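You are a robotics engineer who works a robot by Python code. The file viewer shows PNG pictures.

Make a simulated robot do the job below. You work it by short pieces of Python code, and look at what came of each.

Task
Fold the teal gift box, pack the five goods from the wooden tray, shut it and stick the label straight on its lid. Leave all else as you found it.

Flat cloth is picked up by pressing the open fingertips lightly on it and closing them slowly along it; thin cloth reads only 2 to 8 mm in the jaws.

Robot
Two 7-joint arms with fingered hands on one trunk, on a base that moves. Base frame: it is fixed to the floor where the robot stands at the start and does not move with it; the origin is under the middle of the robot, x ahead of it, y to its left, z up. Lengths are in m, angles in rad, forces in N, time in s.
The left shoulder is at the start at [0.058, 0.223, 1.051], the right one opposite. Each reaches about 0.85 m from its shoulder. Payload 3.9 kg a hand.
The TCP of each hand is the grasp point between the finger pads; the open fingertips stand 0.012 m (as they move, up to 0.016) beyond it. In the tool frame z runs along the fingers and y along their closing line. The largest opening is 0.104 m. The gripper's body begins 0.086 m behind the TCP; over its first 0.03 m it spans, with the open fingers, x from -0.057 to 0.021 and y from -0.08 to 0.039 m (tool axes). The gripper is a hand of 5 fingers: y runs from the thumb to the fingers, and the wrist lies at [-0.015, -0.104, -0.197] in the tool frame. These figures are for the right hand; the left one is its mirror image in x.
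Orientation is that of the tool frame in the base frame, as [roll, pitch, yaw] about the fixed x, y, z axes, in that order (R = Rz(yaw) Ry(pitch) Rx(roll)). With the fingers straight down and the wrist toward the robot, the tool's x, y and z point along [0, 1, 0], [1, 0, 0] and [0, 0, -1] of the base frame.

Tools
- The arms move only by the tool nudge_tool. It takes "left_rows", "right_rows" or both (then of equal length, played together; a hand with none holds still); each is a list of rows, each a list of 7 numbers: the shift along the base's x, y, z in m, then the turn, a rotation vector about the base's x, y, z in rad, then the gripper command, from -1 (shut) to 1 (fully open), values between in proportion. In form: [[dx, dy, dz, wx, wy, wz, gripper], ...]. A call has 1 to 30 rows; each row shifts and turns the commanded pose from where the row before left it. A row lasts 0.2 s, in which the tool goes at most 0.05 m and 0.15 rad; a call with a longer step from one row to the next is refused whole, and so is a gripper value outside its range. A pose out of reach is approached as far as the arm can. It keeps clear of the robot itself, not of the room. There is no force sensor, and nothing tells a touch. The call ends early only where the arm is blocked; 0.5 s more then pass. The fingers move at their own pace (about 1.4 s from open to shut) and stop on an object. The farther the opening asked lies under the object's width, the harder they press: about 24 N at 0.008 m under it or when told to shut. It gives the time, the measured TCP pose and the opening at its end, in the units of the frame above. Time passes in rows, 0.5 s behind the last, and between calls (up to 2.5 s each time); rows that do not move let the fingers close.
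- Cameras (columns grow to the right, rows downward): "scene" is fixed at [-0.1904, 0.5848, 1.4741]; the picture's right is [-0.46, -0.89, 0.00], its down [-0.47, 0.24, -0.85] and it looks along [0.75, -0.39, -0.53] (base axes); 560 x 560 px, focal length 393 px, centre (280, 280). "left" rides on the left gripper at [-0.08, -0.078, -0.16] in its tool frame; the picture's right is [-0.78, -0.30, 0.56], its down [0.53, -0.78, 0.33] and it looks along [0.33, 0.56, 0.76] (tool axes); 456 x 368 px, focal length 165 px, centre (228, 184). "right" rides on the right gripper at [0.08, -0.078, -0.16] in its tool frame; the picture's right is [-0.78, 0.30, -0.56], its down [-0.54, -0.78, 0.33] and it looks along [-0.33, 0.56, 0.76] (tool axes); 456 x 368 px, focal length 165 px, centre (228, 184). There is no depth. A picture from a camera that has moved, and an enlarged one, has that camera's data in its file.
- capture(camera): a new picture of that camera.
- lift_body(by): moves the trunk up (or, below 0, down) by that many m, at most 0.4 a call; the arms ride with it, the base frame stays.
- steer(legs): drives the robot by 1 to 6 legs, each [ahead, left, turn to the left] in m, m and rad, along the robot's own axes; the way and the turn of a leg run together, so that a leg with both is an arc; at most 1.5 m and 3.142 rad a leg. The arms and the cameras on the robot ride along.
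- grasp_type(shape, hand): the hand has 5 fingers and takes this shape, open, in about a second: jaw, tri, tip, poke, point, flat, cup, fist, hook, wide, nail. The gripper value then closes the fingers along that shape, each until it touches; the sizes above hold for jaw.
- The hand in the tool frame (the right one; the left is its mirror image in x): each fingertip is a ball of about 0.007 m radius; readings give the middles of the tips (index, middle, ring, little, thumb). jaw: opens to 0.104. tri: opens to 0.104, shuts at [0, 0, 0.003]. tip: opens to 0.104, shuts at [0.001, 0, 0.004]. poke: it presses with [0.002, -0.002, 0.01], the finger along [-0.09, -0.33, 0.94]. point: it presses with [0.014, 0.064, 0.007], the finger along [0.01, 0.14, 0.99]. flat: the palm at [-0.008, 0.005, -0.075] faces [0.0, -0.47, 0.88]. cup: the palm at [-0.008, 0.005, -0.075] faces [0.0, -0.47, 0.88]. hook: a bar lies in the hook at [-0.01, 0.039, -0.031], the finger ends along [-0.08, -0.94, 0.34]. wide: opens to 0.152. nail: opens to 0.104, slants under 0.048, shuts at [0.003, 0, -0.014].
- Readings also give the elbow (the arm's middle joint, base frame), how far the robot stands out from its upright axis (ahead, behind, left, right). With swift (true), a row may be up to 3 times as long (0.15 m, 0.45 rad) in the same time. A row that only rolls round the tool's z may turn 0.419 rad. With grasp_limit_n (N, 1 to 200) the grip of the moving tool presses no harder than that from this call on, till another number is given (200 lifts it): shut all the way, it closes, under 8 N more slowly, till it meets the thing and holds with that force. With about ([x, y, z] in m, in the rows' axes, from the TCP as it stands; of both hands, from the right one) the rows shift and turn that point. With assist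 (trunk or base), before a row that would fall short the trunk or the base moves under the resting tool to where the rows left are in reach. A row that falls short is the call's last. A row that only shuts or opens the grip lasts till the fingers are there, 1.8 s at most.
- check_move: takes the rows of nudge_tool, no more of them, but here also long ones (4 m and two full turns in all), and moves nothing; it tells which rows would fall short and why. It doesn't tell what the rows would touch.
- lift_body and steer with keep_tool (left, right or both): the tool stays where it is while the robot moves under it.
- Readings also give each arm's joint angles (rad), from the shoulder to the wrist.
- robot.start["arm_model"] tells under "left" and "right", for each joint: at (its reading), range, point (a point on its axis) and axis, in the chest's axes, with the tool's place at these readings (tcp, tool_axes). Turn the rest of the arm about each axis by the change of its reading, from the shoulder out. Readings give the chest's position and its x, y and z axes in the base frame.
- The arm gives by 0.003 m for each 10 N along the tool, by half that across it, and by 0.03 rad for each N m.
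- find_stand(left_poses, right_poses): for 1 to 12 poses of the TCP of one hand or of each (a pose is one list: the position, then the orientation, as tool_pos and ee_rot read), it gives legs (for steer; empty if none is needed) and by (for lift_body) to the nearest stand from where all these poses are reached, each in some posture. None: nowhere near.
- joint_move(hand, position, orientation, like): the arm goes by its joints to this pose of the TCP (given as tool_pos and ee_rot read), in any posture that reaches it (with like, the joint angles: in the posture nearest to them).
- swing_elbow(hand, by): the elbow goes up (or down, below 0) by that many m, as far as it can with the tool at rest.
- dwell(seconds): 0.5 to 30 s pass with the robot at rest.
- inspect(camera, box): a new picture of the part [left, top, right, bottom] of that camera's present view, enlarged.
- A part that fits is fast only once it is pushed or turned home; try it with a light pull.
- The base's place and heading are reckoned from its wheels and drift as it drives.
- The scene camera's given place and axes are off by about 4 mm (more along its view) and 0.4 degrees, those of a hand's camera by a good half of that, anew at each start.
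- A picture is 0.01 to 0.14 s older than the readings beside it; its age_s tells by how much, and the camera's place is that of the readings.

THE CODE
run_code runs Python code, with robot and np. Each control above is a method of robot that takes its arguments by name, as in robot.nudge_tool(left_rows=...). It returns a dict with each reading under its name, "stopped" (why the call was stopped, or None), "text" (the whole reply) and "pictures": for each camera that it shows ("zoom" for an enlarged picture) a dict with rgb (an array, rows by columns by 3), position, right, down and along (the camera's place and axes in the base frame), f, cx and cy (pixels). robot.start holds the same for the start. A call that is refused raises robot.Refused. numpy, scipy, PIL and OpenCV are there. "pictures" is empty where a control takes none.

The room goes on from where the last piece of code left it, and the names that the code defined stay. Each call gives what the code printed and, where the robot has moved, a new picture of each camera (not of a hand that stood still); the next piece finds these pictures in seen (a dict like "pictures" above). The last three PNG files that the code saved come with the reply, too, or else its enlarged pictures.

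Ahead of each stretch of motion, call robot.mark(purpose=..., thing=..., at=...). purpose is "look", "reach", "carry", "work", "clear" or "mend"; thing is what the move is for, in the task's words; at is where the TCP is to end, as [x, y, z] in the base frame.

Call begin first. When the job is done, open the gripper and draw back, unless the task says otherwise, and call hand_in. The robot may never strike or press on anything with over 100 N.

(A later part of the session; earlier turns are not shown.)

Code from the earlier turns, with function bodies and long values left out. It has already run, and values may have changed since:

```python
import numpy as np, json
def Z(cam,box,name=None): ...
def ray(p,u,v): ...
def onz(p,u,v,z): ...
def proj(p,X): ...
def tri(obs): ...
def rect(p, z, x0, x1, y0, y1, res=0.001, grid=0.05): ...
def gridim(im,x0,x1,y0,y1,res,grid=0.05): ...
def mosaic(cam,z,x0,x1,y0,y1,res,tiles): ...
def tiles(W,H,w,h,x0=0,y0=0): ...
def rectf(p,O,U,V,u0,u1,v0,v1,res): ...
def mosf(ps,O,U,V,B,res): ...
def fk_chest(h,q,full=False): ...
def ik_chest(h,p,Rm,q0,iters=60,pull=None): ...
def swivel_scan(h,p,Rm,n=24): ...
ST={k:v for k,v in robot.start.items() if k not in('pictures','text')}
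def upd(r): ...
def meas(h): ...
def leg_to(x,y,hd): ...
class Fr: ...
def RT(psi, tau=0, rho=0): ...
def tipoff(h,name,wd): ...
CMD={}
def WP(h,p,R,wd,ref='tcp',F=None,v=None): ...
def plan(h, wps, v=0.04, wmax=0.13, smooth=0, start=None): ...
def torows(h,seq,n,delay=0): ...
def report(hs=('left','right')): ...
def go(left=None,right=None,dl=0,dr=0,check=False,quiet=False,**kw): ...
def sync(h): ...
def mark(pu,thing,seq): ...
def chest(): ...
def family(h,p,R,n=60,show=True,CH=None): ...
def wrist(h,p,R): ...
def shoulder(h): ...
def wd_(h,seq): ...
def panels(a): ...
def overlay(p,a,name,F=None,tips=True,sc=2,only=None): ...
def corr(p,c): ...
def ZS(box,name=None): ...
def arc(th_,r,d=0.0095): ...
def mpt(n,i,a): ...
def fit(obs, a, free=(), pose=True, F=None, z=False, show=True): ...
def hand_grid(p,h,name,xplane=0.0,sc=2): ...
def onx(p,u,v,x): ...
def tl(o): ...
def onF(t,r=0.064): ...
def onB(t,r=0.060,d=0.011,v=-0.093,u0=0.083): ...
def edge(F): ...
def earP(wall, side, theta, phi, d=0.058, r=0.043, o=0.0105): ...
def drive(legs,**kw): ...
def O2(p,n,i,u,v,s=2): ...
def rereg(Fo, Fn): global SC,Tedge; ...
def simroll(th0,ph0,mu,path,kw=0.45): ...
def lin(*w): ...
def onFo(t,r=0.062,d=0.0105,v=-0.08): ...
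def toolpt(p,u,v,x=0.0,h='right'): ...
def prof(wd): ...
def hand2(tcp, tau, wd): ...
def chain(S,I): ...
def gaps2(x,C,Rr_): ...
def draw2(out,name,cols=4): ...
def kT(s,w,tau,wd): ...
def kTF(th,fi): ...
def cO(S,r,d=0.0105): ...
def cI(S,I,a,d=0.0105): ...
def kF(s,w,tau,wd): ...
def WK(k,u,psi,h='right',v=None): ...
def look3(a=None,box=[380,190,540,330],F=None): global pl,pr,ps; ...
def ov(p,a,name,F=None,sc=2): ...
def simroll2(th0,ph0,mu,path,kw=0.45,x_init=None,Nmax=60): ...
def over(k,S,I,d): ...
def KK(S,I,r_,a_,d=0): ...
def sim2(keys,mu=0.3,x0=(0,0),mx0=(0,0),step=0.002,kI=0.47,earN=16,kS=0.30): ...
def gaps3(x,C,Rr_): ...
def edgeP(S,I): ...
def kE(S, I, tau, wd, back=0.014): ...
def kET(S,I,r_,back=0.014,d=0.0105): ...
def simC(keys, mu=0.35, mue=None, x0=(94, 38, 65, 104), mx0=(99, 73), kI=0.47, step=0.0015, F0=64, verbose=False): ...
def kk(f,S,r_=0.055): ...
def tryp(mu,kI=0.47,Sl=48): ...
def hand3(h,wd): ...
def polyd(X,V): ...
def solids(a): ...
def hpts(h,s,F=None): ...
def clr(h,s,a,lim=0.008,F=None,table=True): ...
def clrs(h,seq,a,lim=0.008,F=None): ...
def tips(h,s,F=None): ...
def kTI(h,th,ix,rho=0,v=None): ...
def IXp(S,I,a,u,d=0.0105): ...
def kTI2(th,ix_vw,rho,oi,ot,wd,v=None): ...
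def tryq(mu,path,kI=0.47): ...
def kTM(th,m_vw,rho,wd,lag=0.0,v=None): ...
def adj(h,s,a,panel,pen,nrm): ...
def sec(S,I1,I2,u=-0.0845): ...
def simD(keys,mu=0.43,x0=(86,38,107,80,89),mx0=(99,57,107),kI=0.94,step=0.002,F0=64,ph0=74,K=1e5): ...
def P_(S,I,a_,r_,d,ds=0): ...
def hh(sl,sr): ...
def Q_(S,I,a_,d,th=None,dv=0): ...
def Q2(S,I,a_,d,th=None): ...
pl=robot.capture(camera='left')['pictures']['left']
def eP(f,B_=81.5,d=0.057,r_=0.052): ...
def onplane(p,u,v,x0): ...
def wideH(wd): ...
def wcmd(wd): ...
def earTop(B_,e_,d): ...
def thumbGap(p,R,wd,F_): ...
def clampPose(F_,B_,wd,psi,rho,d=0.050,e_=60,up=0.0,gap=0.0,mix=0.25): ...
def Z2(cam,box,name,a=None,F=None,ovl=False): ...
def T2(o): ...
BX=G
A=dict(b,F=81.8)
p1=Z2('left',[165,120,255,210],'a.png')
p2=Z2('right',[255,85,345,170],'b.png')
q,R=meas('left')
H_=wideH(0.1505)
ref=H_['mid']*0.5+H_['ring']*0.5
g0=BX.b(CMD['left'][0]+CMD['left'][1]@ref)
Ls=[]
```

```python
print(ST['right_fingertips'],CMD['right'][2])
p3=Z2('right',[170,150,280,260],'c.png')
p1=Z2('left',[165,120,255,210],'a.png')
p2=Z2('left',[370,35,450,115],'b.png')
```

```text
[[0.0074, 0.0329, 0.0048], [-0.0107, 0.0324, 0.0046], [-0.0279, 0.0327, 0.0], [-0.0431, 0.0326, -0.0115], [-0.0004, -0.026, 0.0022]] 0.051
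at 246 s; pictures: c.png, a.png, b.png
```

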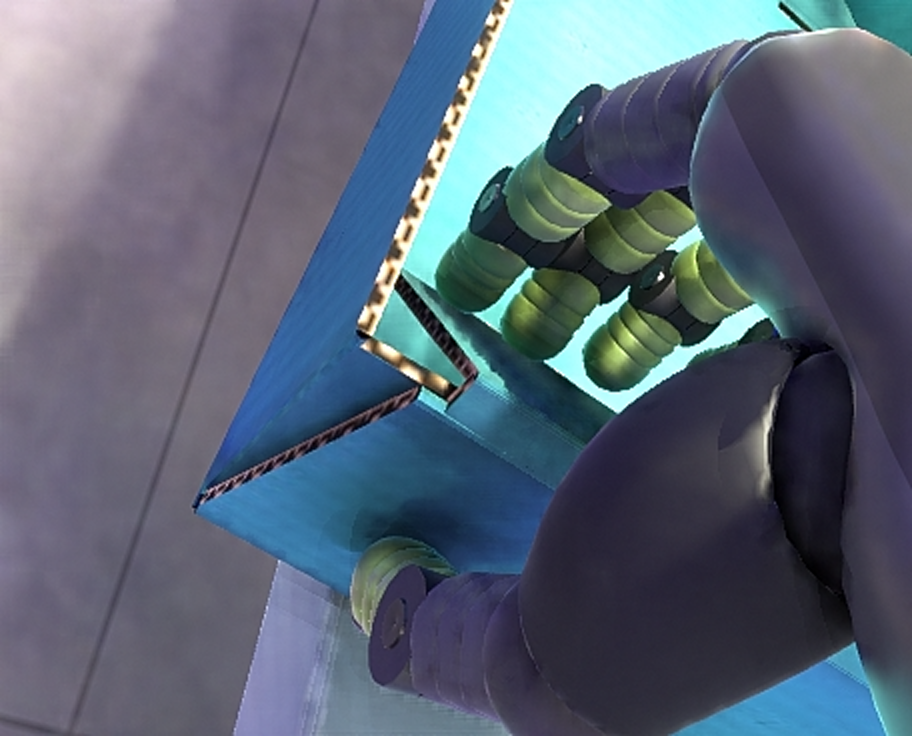

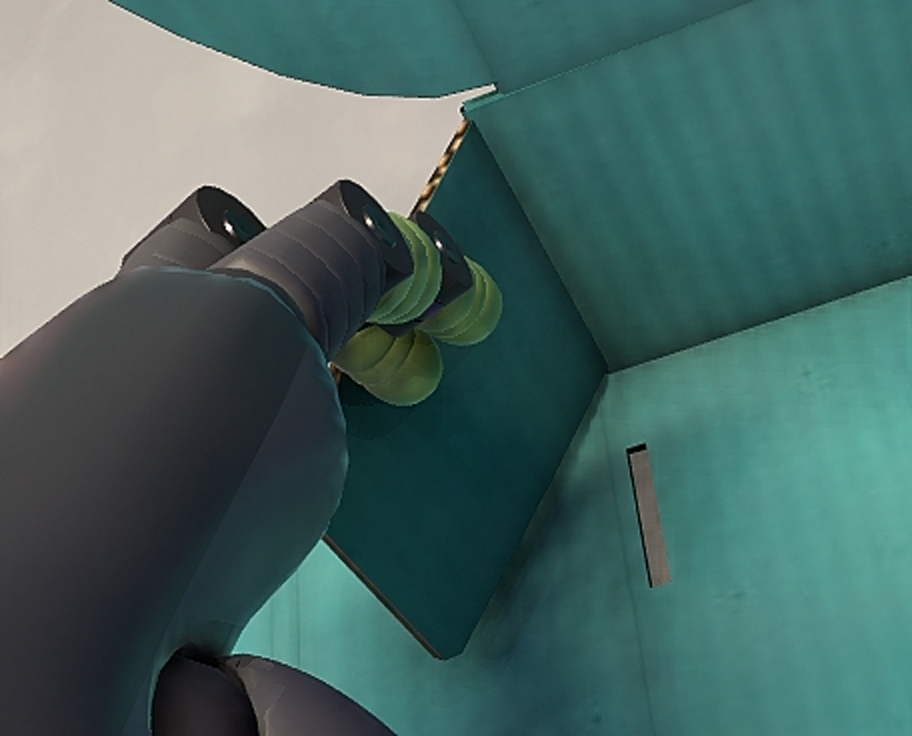

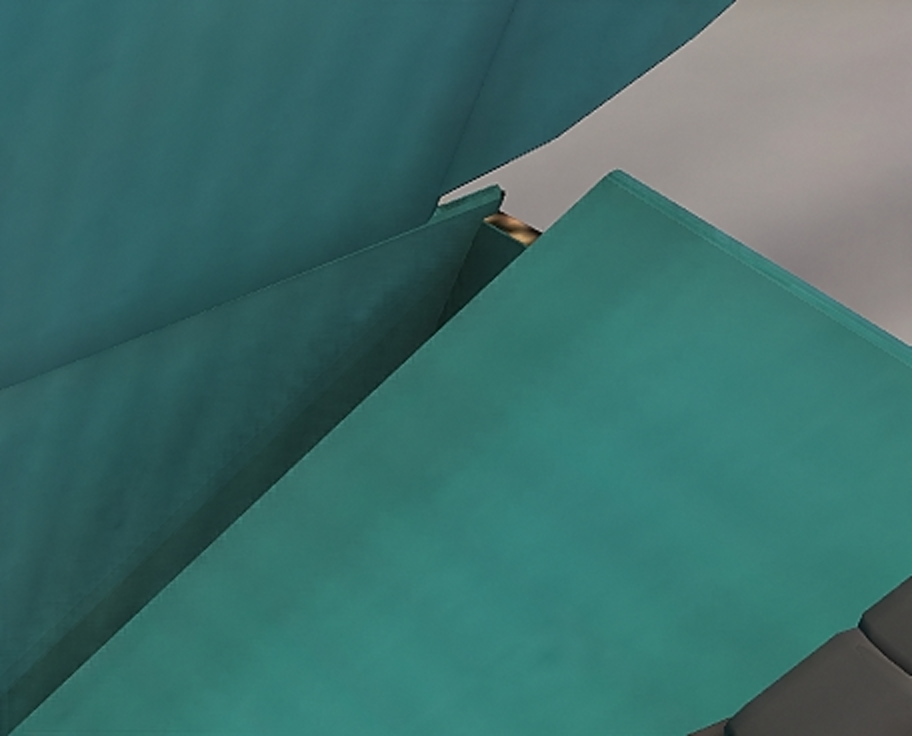

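```python
def clamp2(g,wd,tw,psi=11,rho=-15):
    H_=wideH(wd);ref=H_['mid']*0.5+H_['ring']*0.5
    taus=np.arange(-15,20,0.05);z=[(RT(psi,t,rho)@(H_['ttip']-ref))[2]+g[2]-tw for t in taus];t=taus[np.argmin(np.abs(z))]
    s=WP('left',g,RT(psi,t,rho),wcmd(wd+0.0015),ref=ref)[:3]
    return s,t,BX.b(s[0]+s[1]@H_['ttip'])
g1=BX.b(CMD['left'][0]+CMD['left'][1]@ref);th0=BX.b(CMD['left'][0]+CMD['left'][1]@wideH(0.1505)['ttip']);print(g1,th0)
g2=g1+[-0.007,0.0,-0.005]
Ls=[]
for f in (0.2,0.4,0.6,0.8,1):
    s,t,th=clamp2(g1+(g2-g1)*f,0.1505+(0.126-0.1505)*f,th0[2]+(0.0775-th0[2])*f);Ls.append(s);print(round(t,1),np.round(th,4))
Ls+=[Ls[-1]]
Rs=[(CMD['right'][0],CMD['right'][1],0.057)]
mark('work','front and back wall of the gift box',Ls)
r=go(Ls,Rs,dl=1)
print(ST['left_fingertips'],ST['right_fingertips'])
look3(dict(A,B=88,F=88),box=[335,170,515,345])
```

```text
[0.04321426 0.15755846 0.07003325] [-0.11472652  0.10742709  0.08095256]
-2.1 [-0.1114  0.1086  0.0802]
-2.3 [-0.1081  0.1098  0.0796]
-2.6 [-0.1048  0.111   0.0789]
-2.8 [-0.1016  0.1122  0.0782]
-3.1 [-0.0983  0.1134  0.0775]
left tcp [-0.0297  0.1251  0.069 ] err mm [-0.6 -0.3  0.6] rot deg [ 0.4 -0.2 -0. ] w 0.1203 elbow [-0.155  0.471  0.3  ] q [1.925, 0.682, -1.773, 1.99, 1.023, -1.36, 1.951]
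    idx [0.0332 0.1303 0.0686] mid [0.0329 0.1471 0.0645] thumb [-0.088   0.1147  0.0721]
right tcp [-0.0576 -0.1113  0.0401] err mm [-1.2  0.6 -0.9] rot deg [-0.   0.2 -0.2] w 0.0527 elbow [-0.331 -0.245  0.151] q [1.344, 0.353, -0.75, 1.031, 1.581, -1.752, -1.276]
    idx [-0.0646 -0.0752  0.0389] mid [-0.0475 -0.0735  0.0384] thumb [-0.0575 -0.1401  0.0361]
t 249.5 chest [-0.0475, -0.2386, 1.0598]
[[-0.0064, 0.0628, -0.001], [0.0106, 0.0657, -0.0014], [0.0278, 0.0799, -0.0139], [0.0435, 0.0606, -0.0221], [0.0, -0.0593, -0.0003]] [[0.0064, 0.0361, 0.0031], [-0.0108, 0.0375, 0.0036], [-0.0279, 0.0354, -0.0004], [-0.0428, 0.0351, -0.0116], [0.0003, -0.0289, 0.0025]]
at 250 s; pictures: scene, right, left, ll.png, rr.png, ss.png
```

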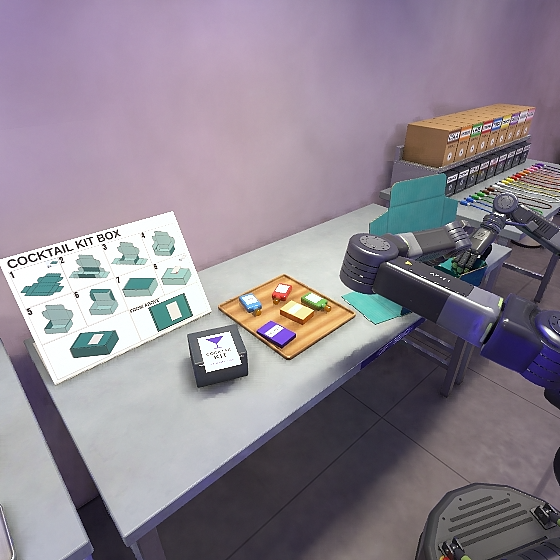

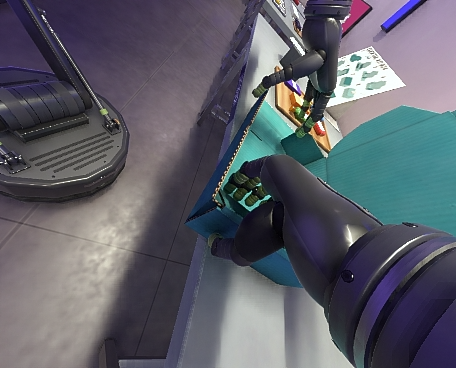

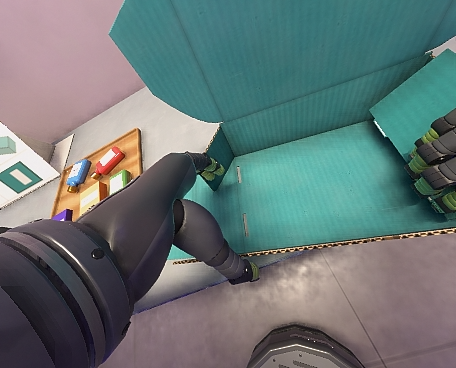

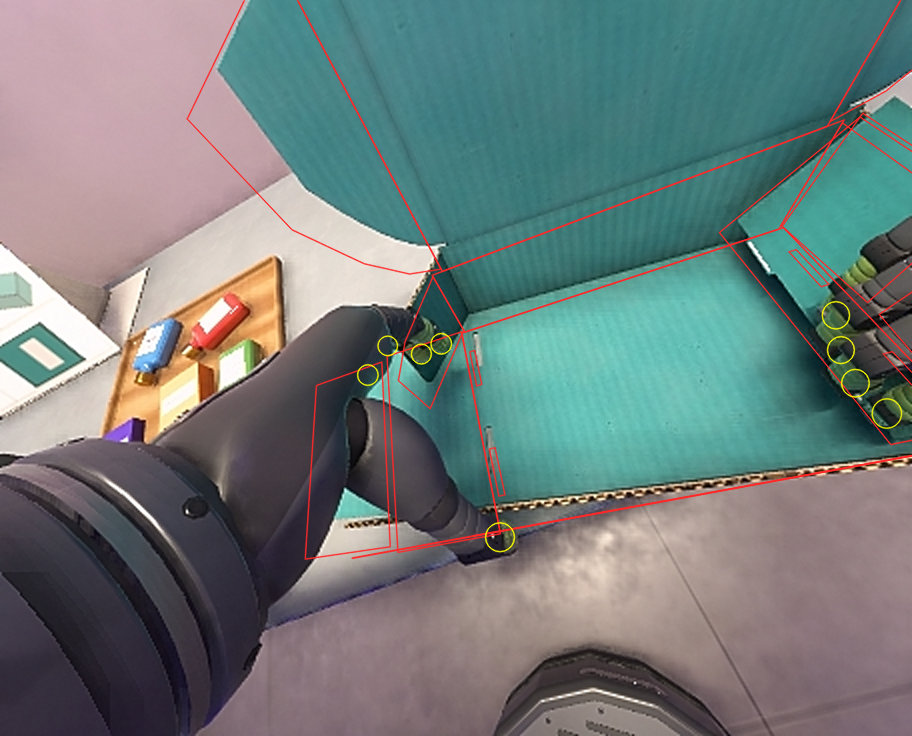

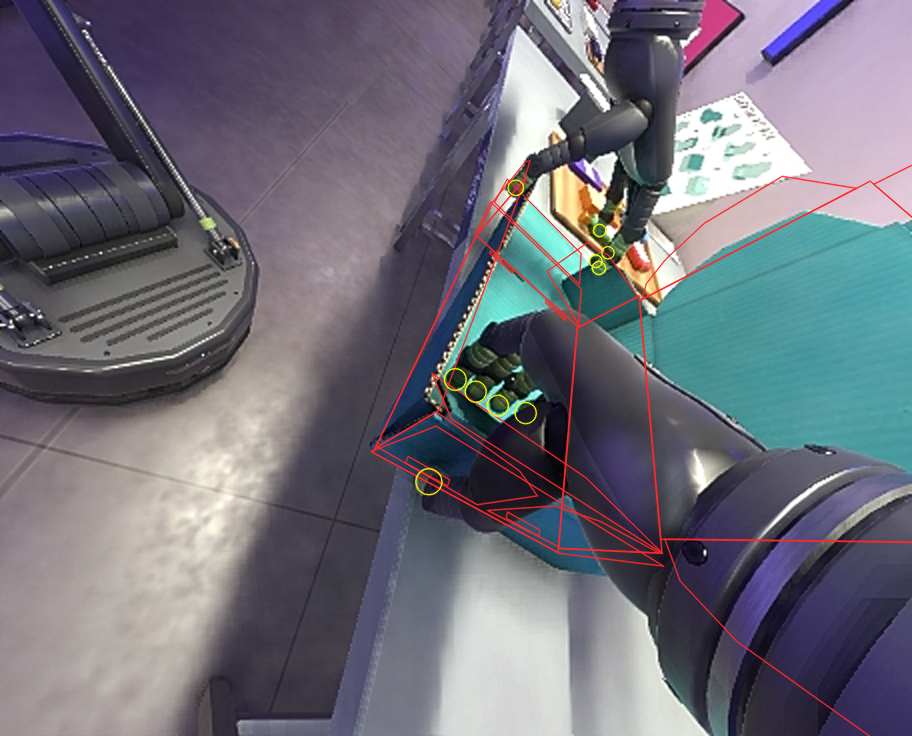

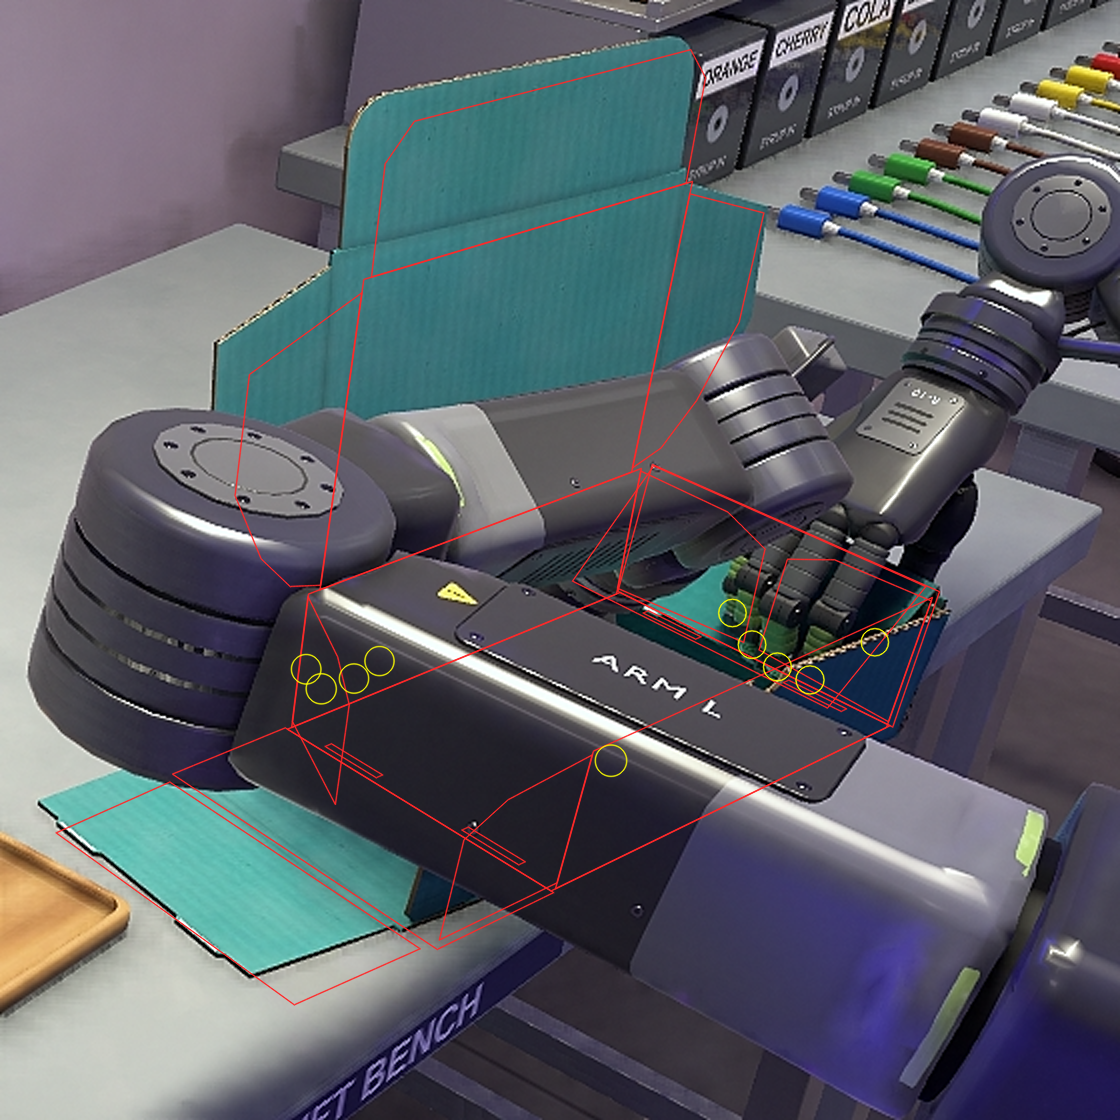

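```python
p4=Z2('scene',[335,275,415,335],'a.png')
p1=Z2('left',[170,110,270,210],'b.png')
p2=Z2('right',[240,65,350,170],'c.png')
```

```text
at 250 s; pictures: a.png, b.png, c.png
```

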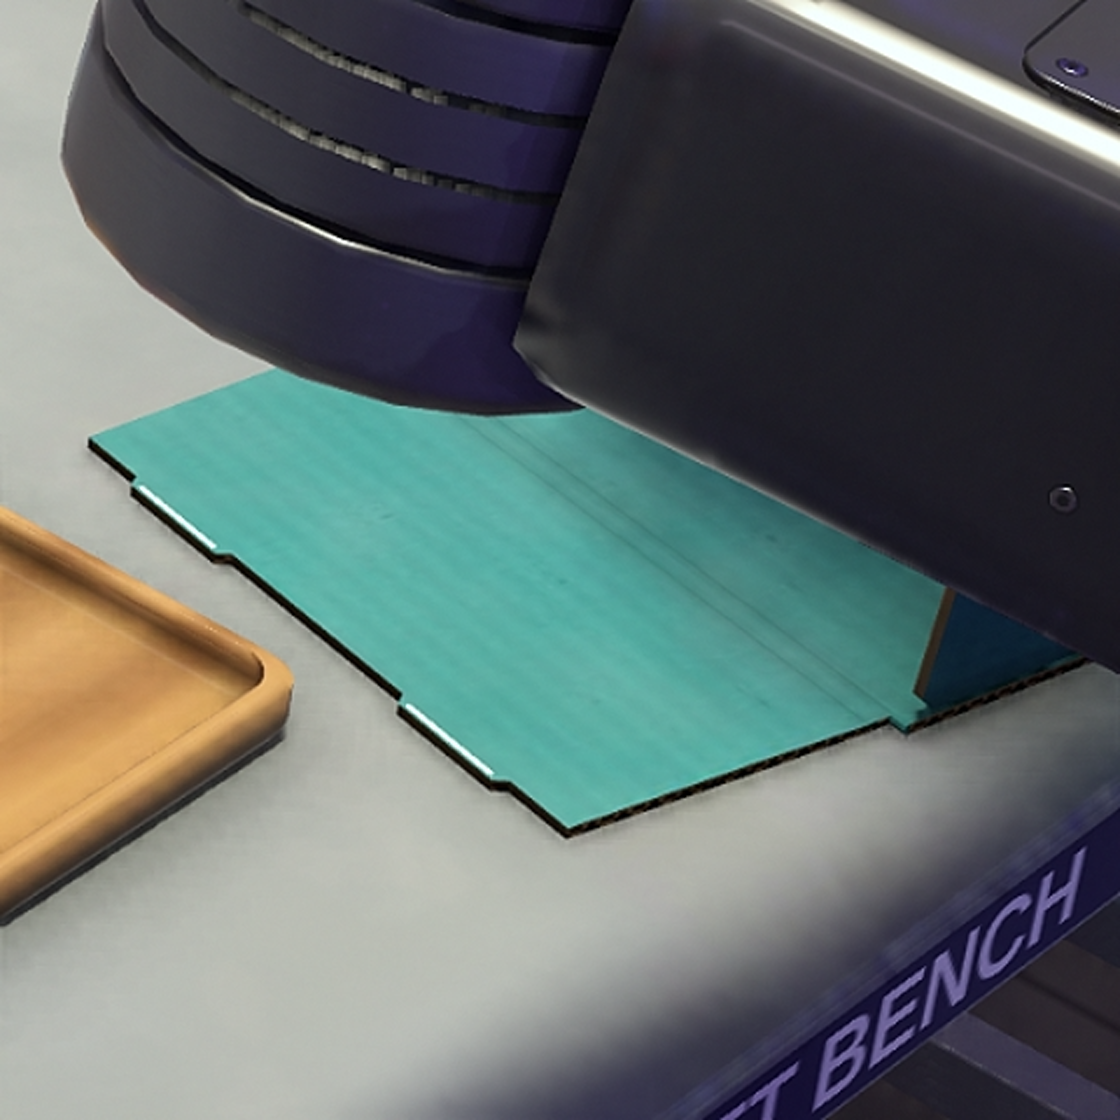

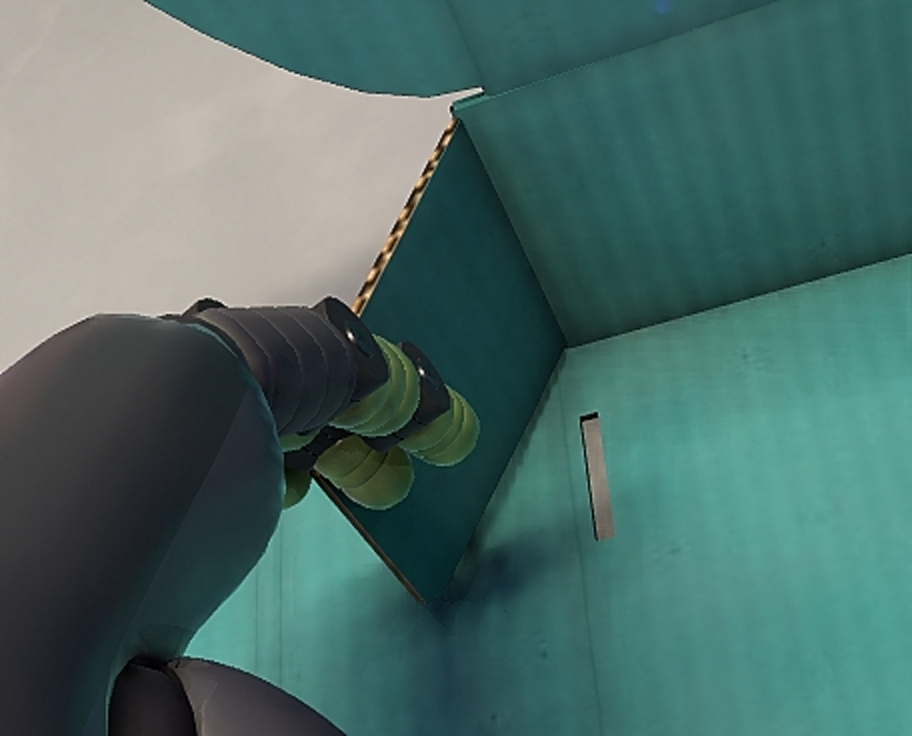

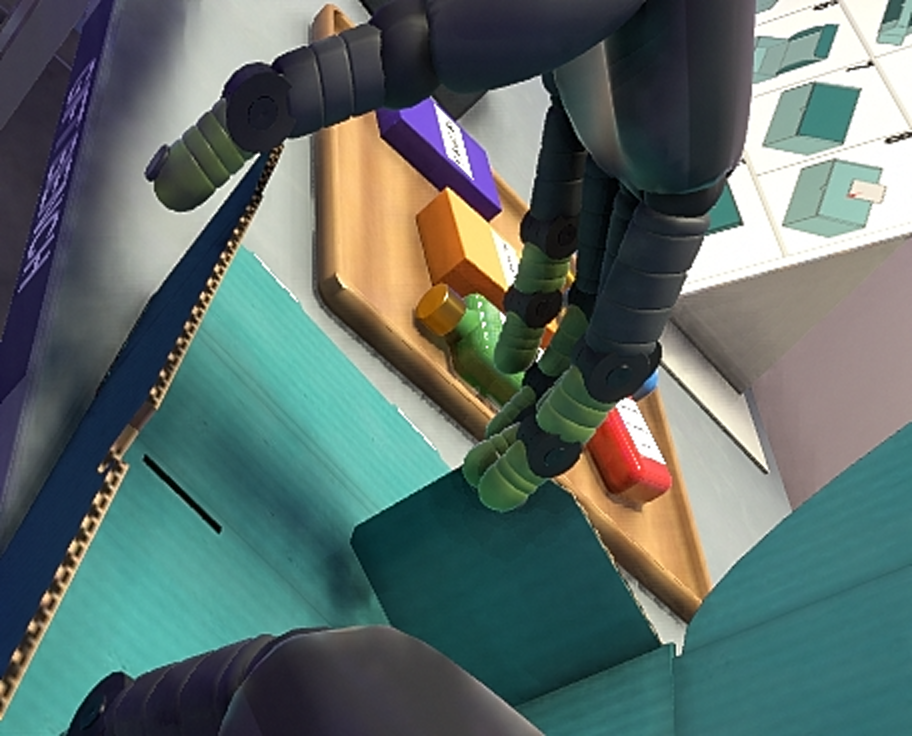

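```python
p5=Z2('scene',[360,165,470,245],'a.png')
p3=Z2('right',[170,150,280,260],'b.png')
p6=Z2('left',[160,200,300,300],'c.png')
```

```text
at 250 s; pictures: a.png, b.png, c.png
```

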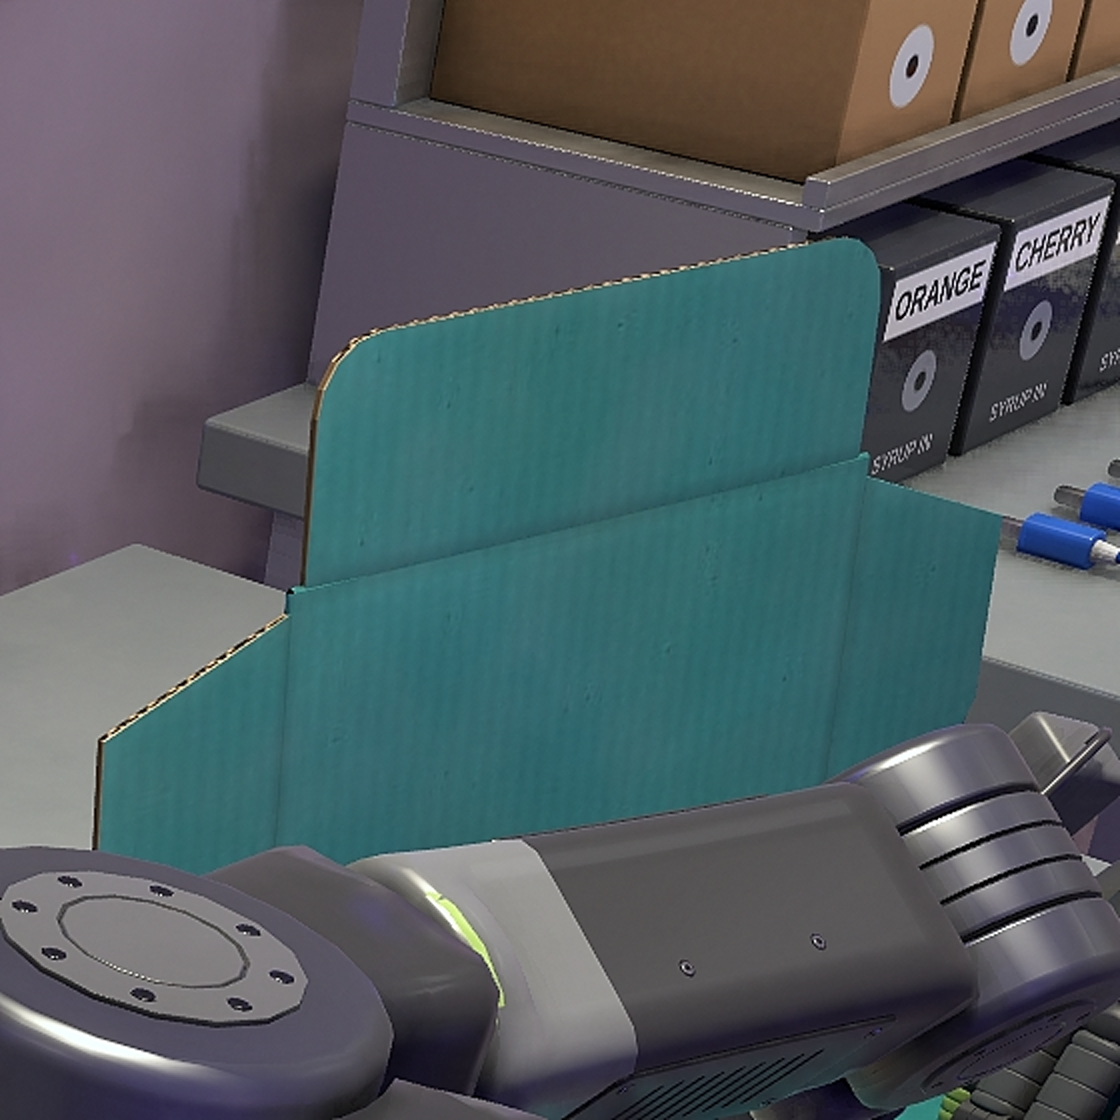

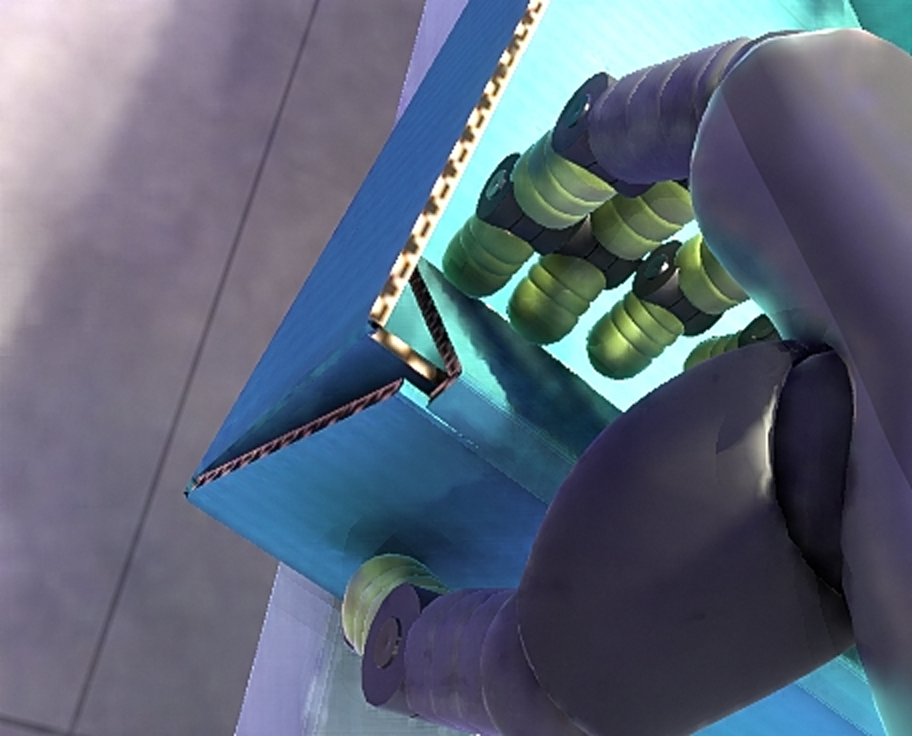

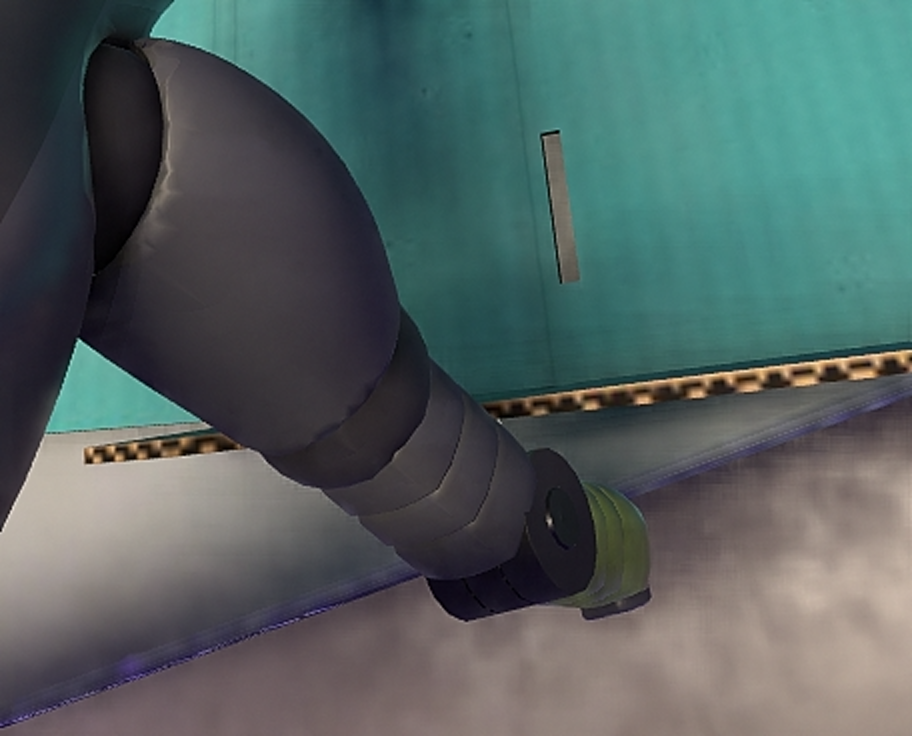

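```python
obs=[O2(p4,'IL',2,89,437),O2(p4,'IL',1,568,828),O2(p4,'SL',1,906,727),O2(p5,'lid',2,294,592),O2(p5,'lid',3,867,455),O2(p5,'fR',4,1002,517),O2(p5,'fL',4,105,742),
 O2(p1,'slotL1',2,580,416),O2(p1,'slotL1',3,597,412),O2(p1,'slotL1',1,596,541),O2(p1,'lid',1,484,92),O2(p1,'eBL',1,434,600),O2(p1,'eBL',2,316,472),O2(p6,'slotL0',2,541,133),O2(p6,'slotL0',0,580,281),O2(p6,'eFL',2,86,448),
 O2(p4,'eFL',1,915,690),O2(p3,'F',3,381,323),O2(p2,'eFL',2,282,146),O2(p2,'eBL',1,352,532),O2(p3,'SR',0,191,488),O2(p3,'SR',1,402,380),O2(pl,'IR',2,742,220),O2(pl,'lid',0,851,106),O2(pl,'IR',3,895,98)]
G,b=fit(obs,dict(A),['eBL','B','F','SR','IR','lid'],pose=True)
overlay(pl,b,'ll.png',F=G);overlay(p2,b,'rr.png',F=G);overlay(p3,b,'c.png',F=G)
```

```text
shift [ 0.0065 -0.0044  0.    ] turn -4.1 heading 1.52 {'eBL': np.float64(60.3), 'B': np.float64(83.8), 'F': np.float64(84.8), 'SR': np.float64(83.8), 'IR': np.float64(139.8), 'lid': np.float64(1.9)} res mm [-1.9 -0.9 -2.1 -1.2 -2.  -2.  -0.2  1.3  0.3  1.1 -0.5 -0.3 -0.9  0.6
  2.   1.1  2.1  0.9  1.9  0.2  3.6  1.2 -0.9  1.   0.4 -0.7  1.7  0.2
  1.6 -0.8  2.2 -0.5 -2.6  1.4  0.3  0.7 -4.1  2.2 -0.9 -0.4 -1.2  0.1
 -2.3  5.2 -2.4  2.3 -3.8  5.2  0.   5.3]
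at 250 s; pictures: ll.png, rr.png, c.png
```

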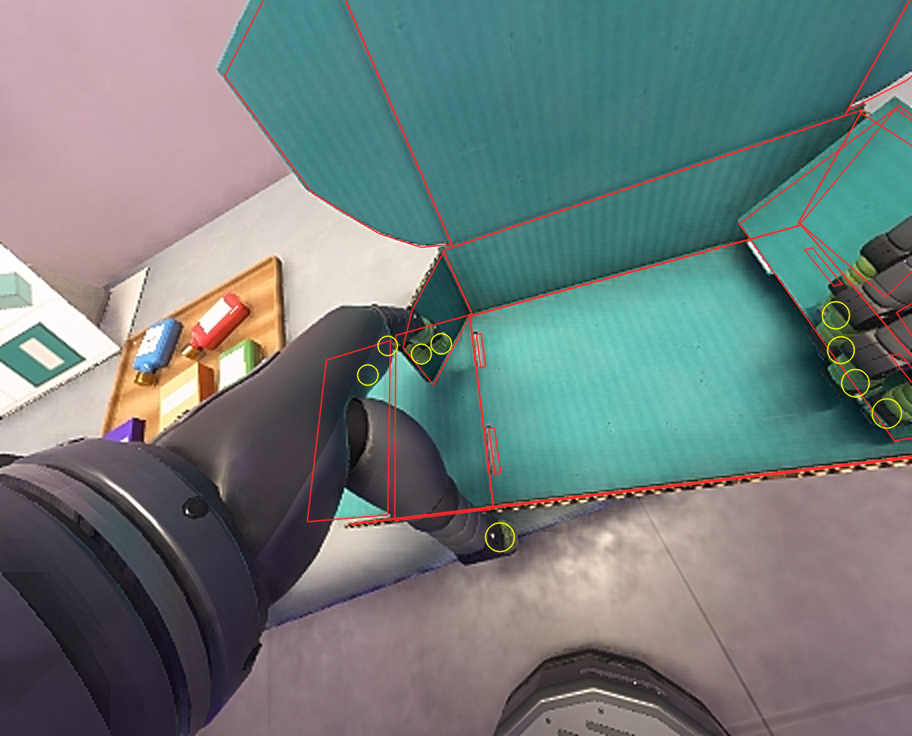

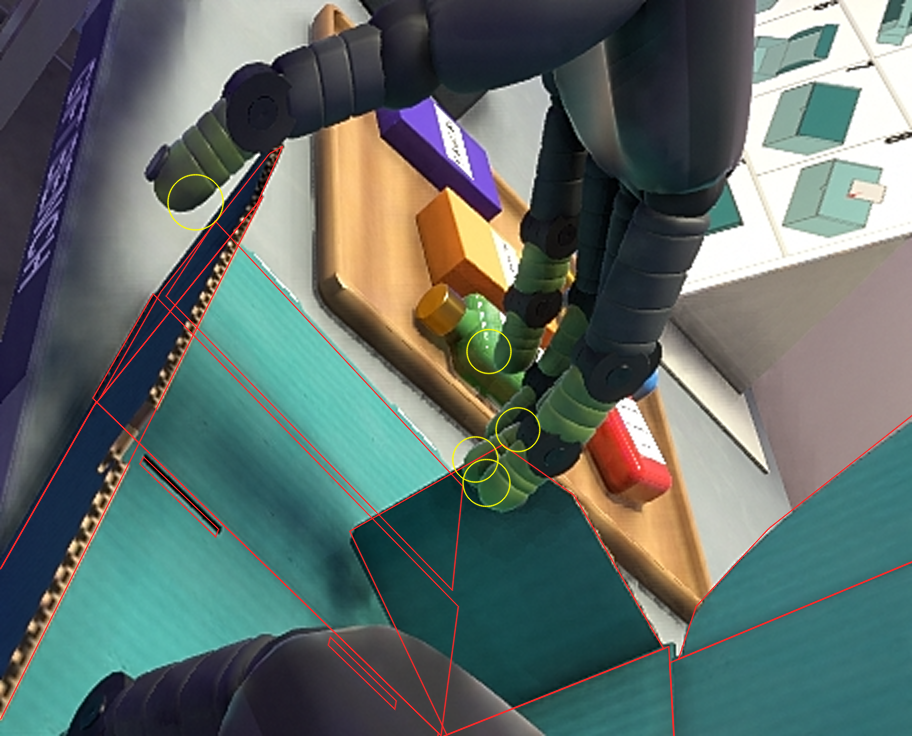

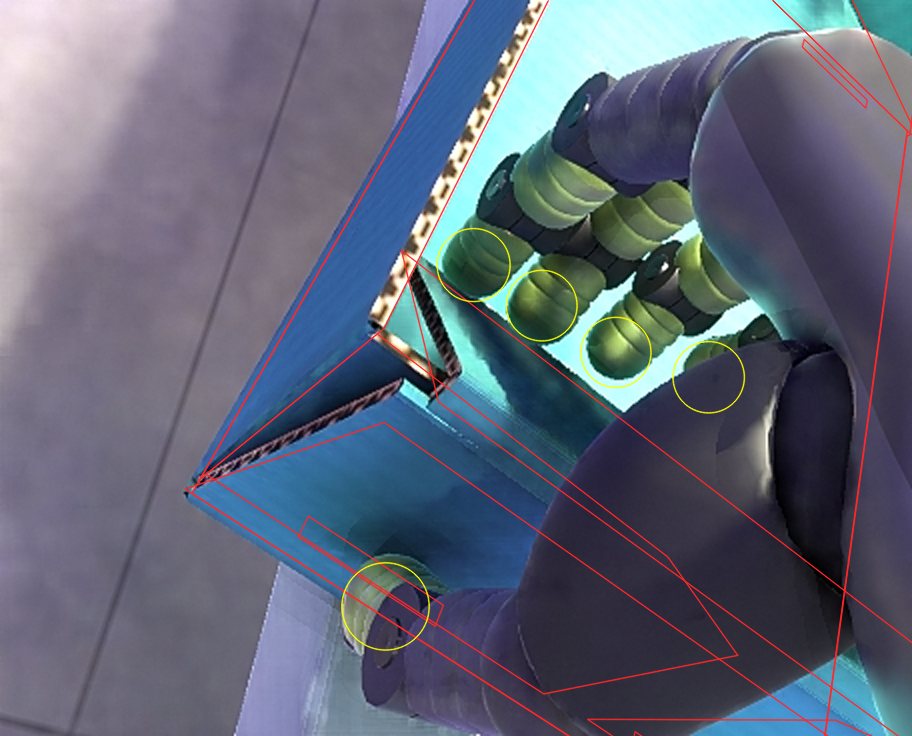

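```python
BX=G;A=dict(b)
upd(robot.capture(camera='right'));report();print(ST['left_fingertips'],ST['right_fingertips'])
cur=BX.b(CMD['right'][0]);Rc=BX.R.T@CMD['right'][1];print(cur,np.degrees(np.arctan2(Rc[1,1],Rc[0,1])))
Rs=[]
for v_,w_,wd,ps_ in((-0.1125,0.039,0.044,94),(-0.1175,0.036,0.031,93),(-0.1225,0.033,0.017,92),(-0.1265,0.031,0.003,91),(-0.1265,0.031,0.0,91),(-0.1265,0.031,0.0,91)):
    Rs.append(WP('right',[-0.053,v_,w_],RT(ps_,3),wd)[:3])
mark('work','right side wall of the gift box',Rs)
r=go(None,Rs)
print(ST['right_fingertips'])
look3(dict(A,SR=90,IR=178),box=[335,170,515,345])
```

```text
left tcp [-0.0454  0.1265  0.069 ] err mm [-0.6 -0.3  0.6] rot deg [ 0.4 -0.2 -0. ] w 0.1203 elbow [-0.195  0.462  0.3  ] q [1.925, 0.682, -1.773, 1.99, 1.023, -1.36, 1.951]
    idx [0.017  0.1363 0.0686] mid [0.0155 0.153  0.0645] thumb [-0.1028  0.112   0.0721]
right tcp [-0.0563 -0.1113  0.0401] err mm [-1.2  0.5 -0.9] rot deg [-0.1  0.2 -0.2] w 0.0527 elbow [-0.32  -0.264  0.151] q [1.344, 0.353, -0.75, 1.031, 1.581, -1.752, -1.276]
    idx [-0.0659 -0.0758  0.0389] mid [-0.0489 -0.0728  0.0384] thumb [-0.0541 -0.1399  0.0361]
t 249.5 chest [-0.0475, -0.2386, 1.0598]
[[-0.0064, 0.0628, -0.001], [0.0106, 0.0657, -0.0014], [0.0278, 0.0799, -0.0139], [0.0435, 0.0606, -0.0221], [0.0, -0.0593, -0.0003]] [[0.0064, 0.0361, 0.0031], [-0.0108, 0.0375, 0.0036], [-0.0279, 0.0354, -0.0004], [-0.0428, 0.0351, -0.0116], [0.0003, -0.0289, 0.0025]]
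[-0.05507902 -0.11179609  0.04099996] 95.19917661953278
left tcp [-0.0455  0.1263  0.0691] err mm [-0.7 -0.5  0.7] rot deg [ 0.4 -0.  -0. ] w 0.1291 elbow [-0.195  0.462  0.3  ] q [1.925, 0.682, -1.773, 1.99, 1.023, -1.36, 1.951]
    idx [0.024  0.1399 0.0711] mid [0.0206 0.1544 0.0659] thumb [-0.1139  0.1094  0.0774]
right tcp [-0.053  -0.1262  0.0312] err mm [-0.   0.3  0.2] rot deg [-0.3  0.2  0.1] w 0.0222 elbow [-0.33  -0.272  0.144] q [1.319, 0.384, -0.74, 1.047, 1.564, -1.717, -1.251]
    idx [-0.0591 -0.1076  0.0294] mid [-0.0422 -0.107   0.0291] thumb [-0.0536 -0.134   0.0304]
t 252.7 chest [-0.0474, -0.2388, 1.0598]
[[0.0057, 0.0186, 0.0027], [-0.0112, 0.0188, 0.003], [-0.027, 0.018, 0.0007], [-0.0425, 0.0174, -0.0123], [0.0007, -0.0078, 0.0004]]
at 253 s; pictures: scene, right, left, ll.png, rr.png, ss.png
```

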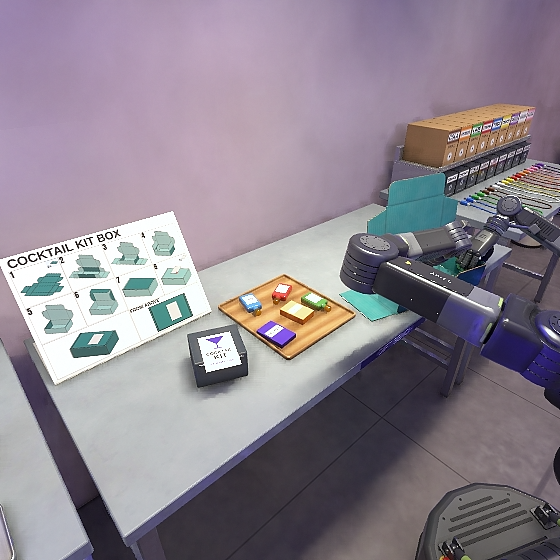

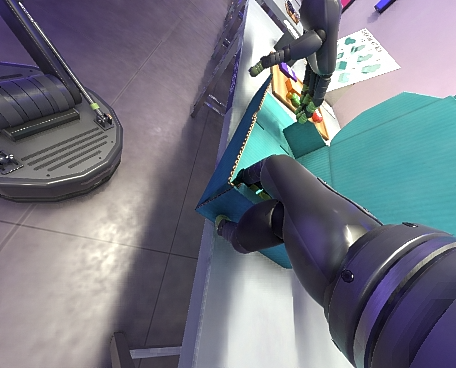

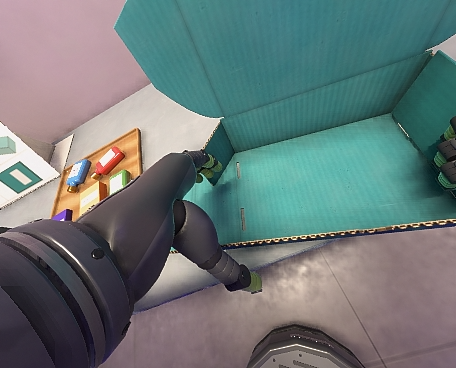

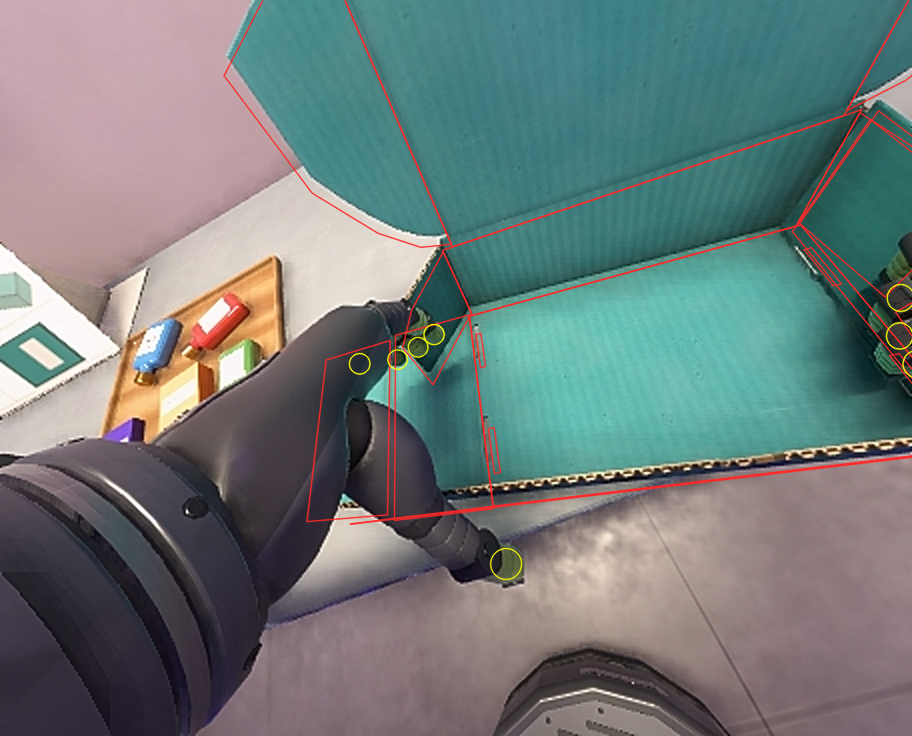

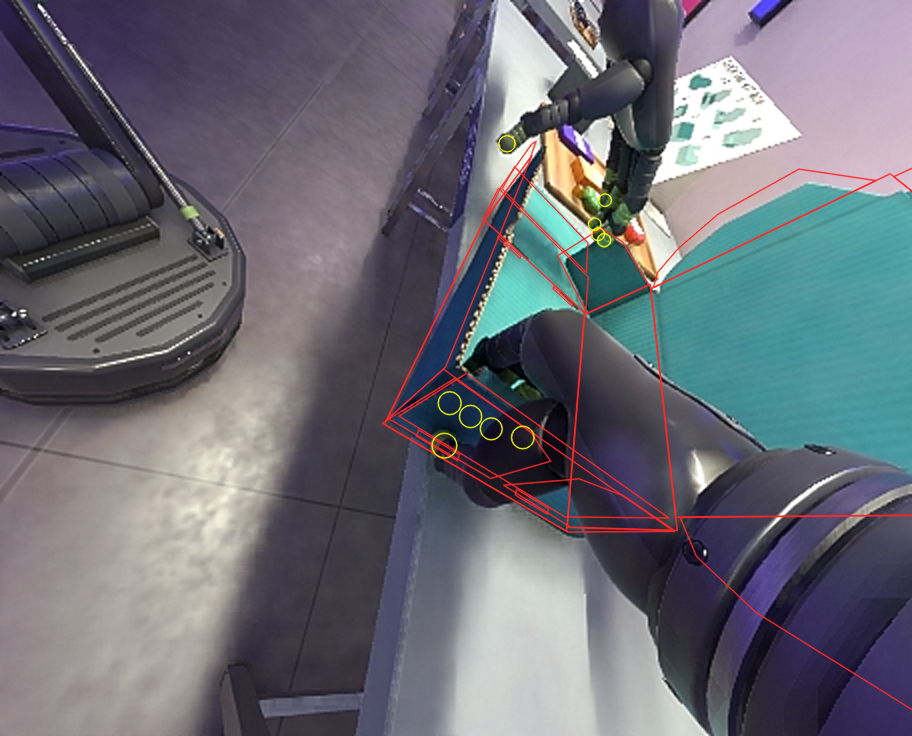

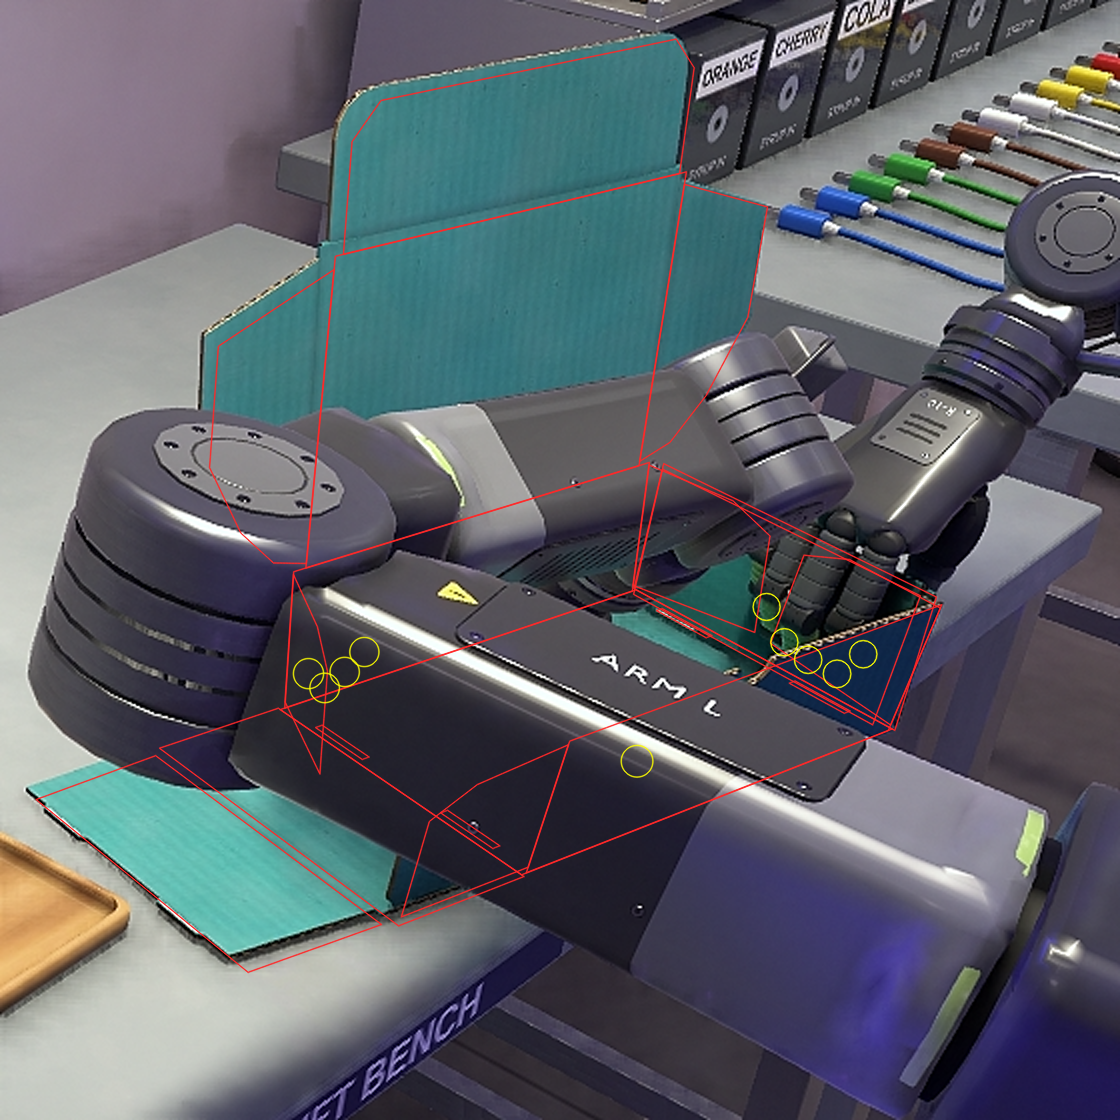

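```python
p1=Z2('left',[380,40,456,150],'a.png')
p2=Z2('scene',[430,255,465,285],'b.png')
p3=Z2('right',[190,160,270,240],'c.png')
print(r['text'])
```

```text
time_s: 252.7
left_tool_pos: [0.4857, -0.2173, 0.8691]
left_ee_rot: [-3.09, 0.256, 1.86]
left_width: 0.1291
left_shape: wide
left_fingertips: [[-0.0053, 0.0705, -0.0043], [0.0104, 0.0711, -0.0031], [0.0277, 0.0705, -0.0063], [0.0432, 0.0676, -0.0282], [-0.0007, -0.0708, -0.0047]]
left_joint angles: [1.925, 0.682, -1.773, 1.99, 1.023, -1.36, 1.951]
left_elbow: [0.3271, 0.1145, 1.0996]
right_tool_pos: [0.4849, -0.4699, 0.8312]
right_ee_rot: [3.094, -0.004, -3.095]
right_width: 0.0222
right_shape: jaw
right_fingertips: [[0.0057, 0.0186, 0.0027], [-0.0112, 0.0188, 0.003], [-0.027, 0.018, 0.0007], [-0.0425, 0.0174, -0.0123], [0.0007, -0.0078, 0.0004]]
right_joint angles: [1.319, 0.384, -0.74, 1.047, 1.564, -1.717, -1.251]
right_elbow: [0.2122, -0.623, 0.9437]
right joints allow a turn about the tool's z of: [4.363, -0.698]
trunk travel left (down, up): [-0.176, 0.215]
robot x, y, heading: [-0.0631, -0.2363, -0.181]
stands out: [0.679, 0.422, 0.483, 0.411]
chest position: [-0.0474, -0.2388, 1.0598]
chest axes: [[0.9701, -0.1783, -0.1648], [0.1807, 0.9835, -0.0001], [0.1621, -0.0297, 0.9863]]
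at 253 s; pictures: a.png, b.png, c.png
```

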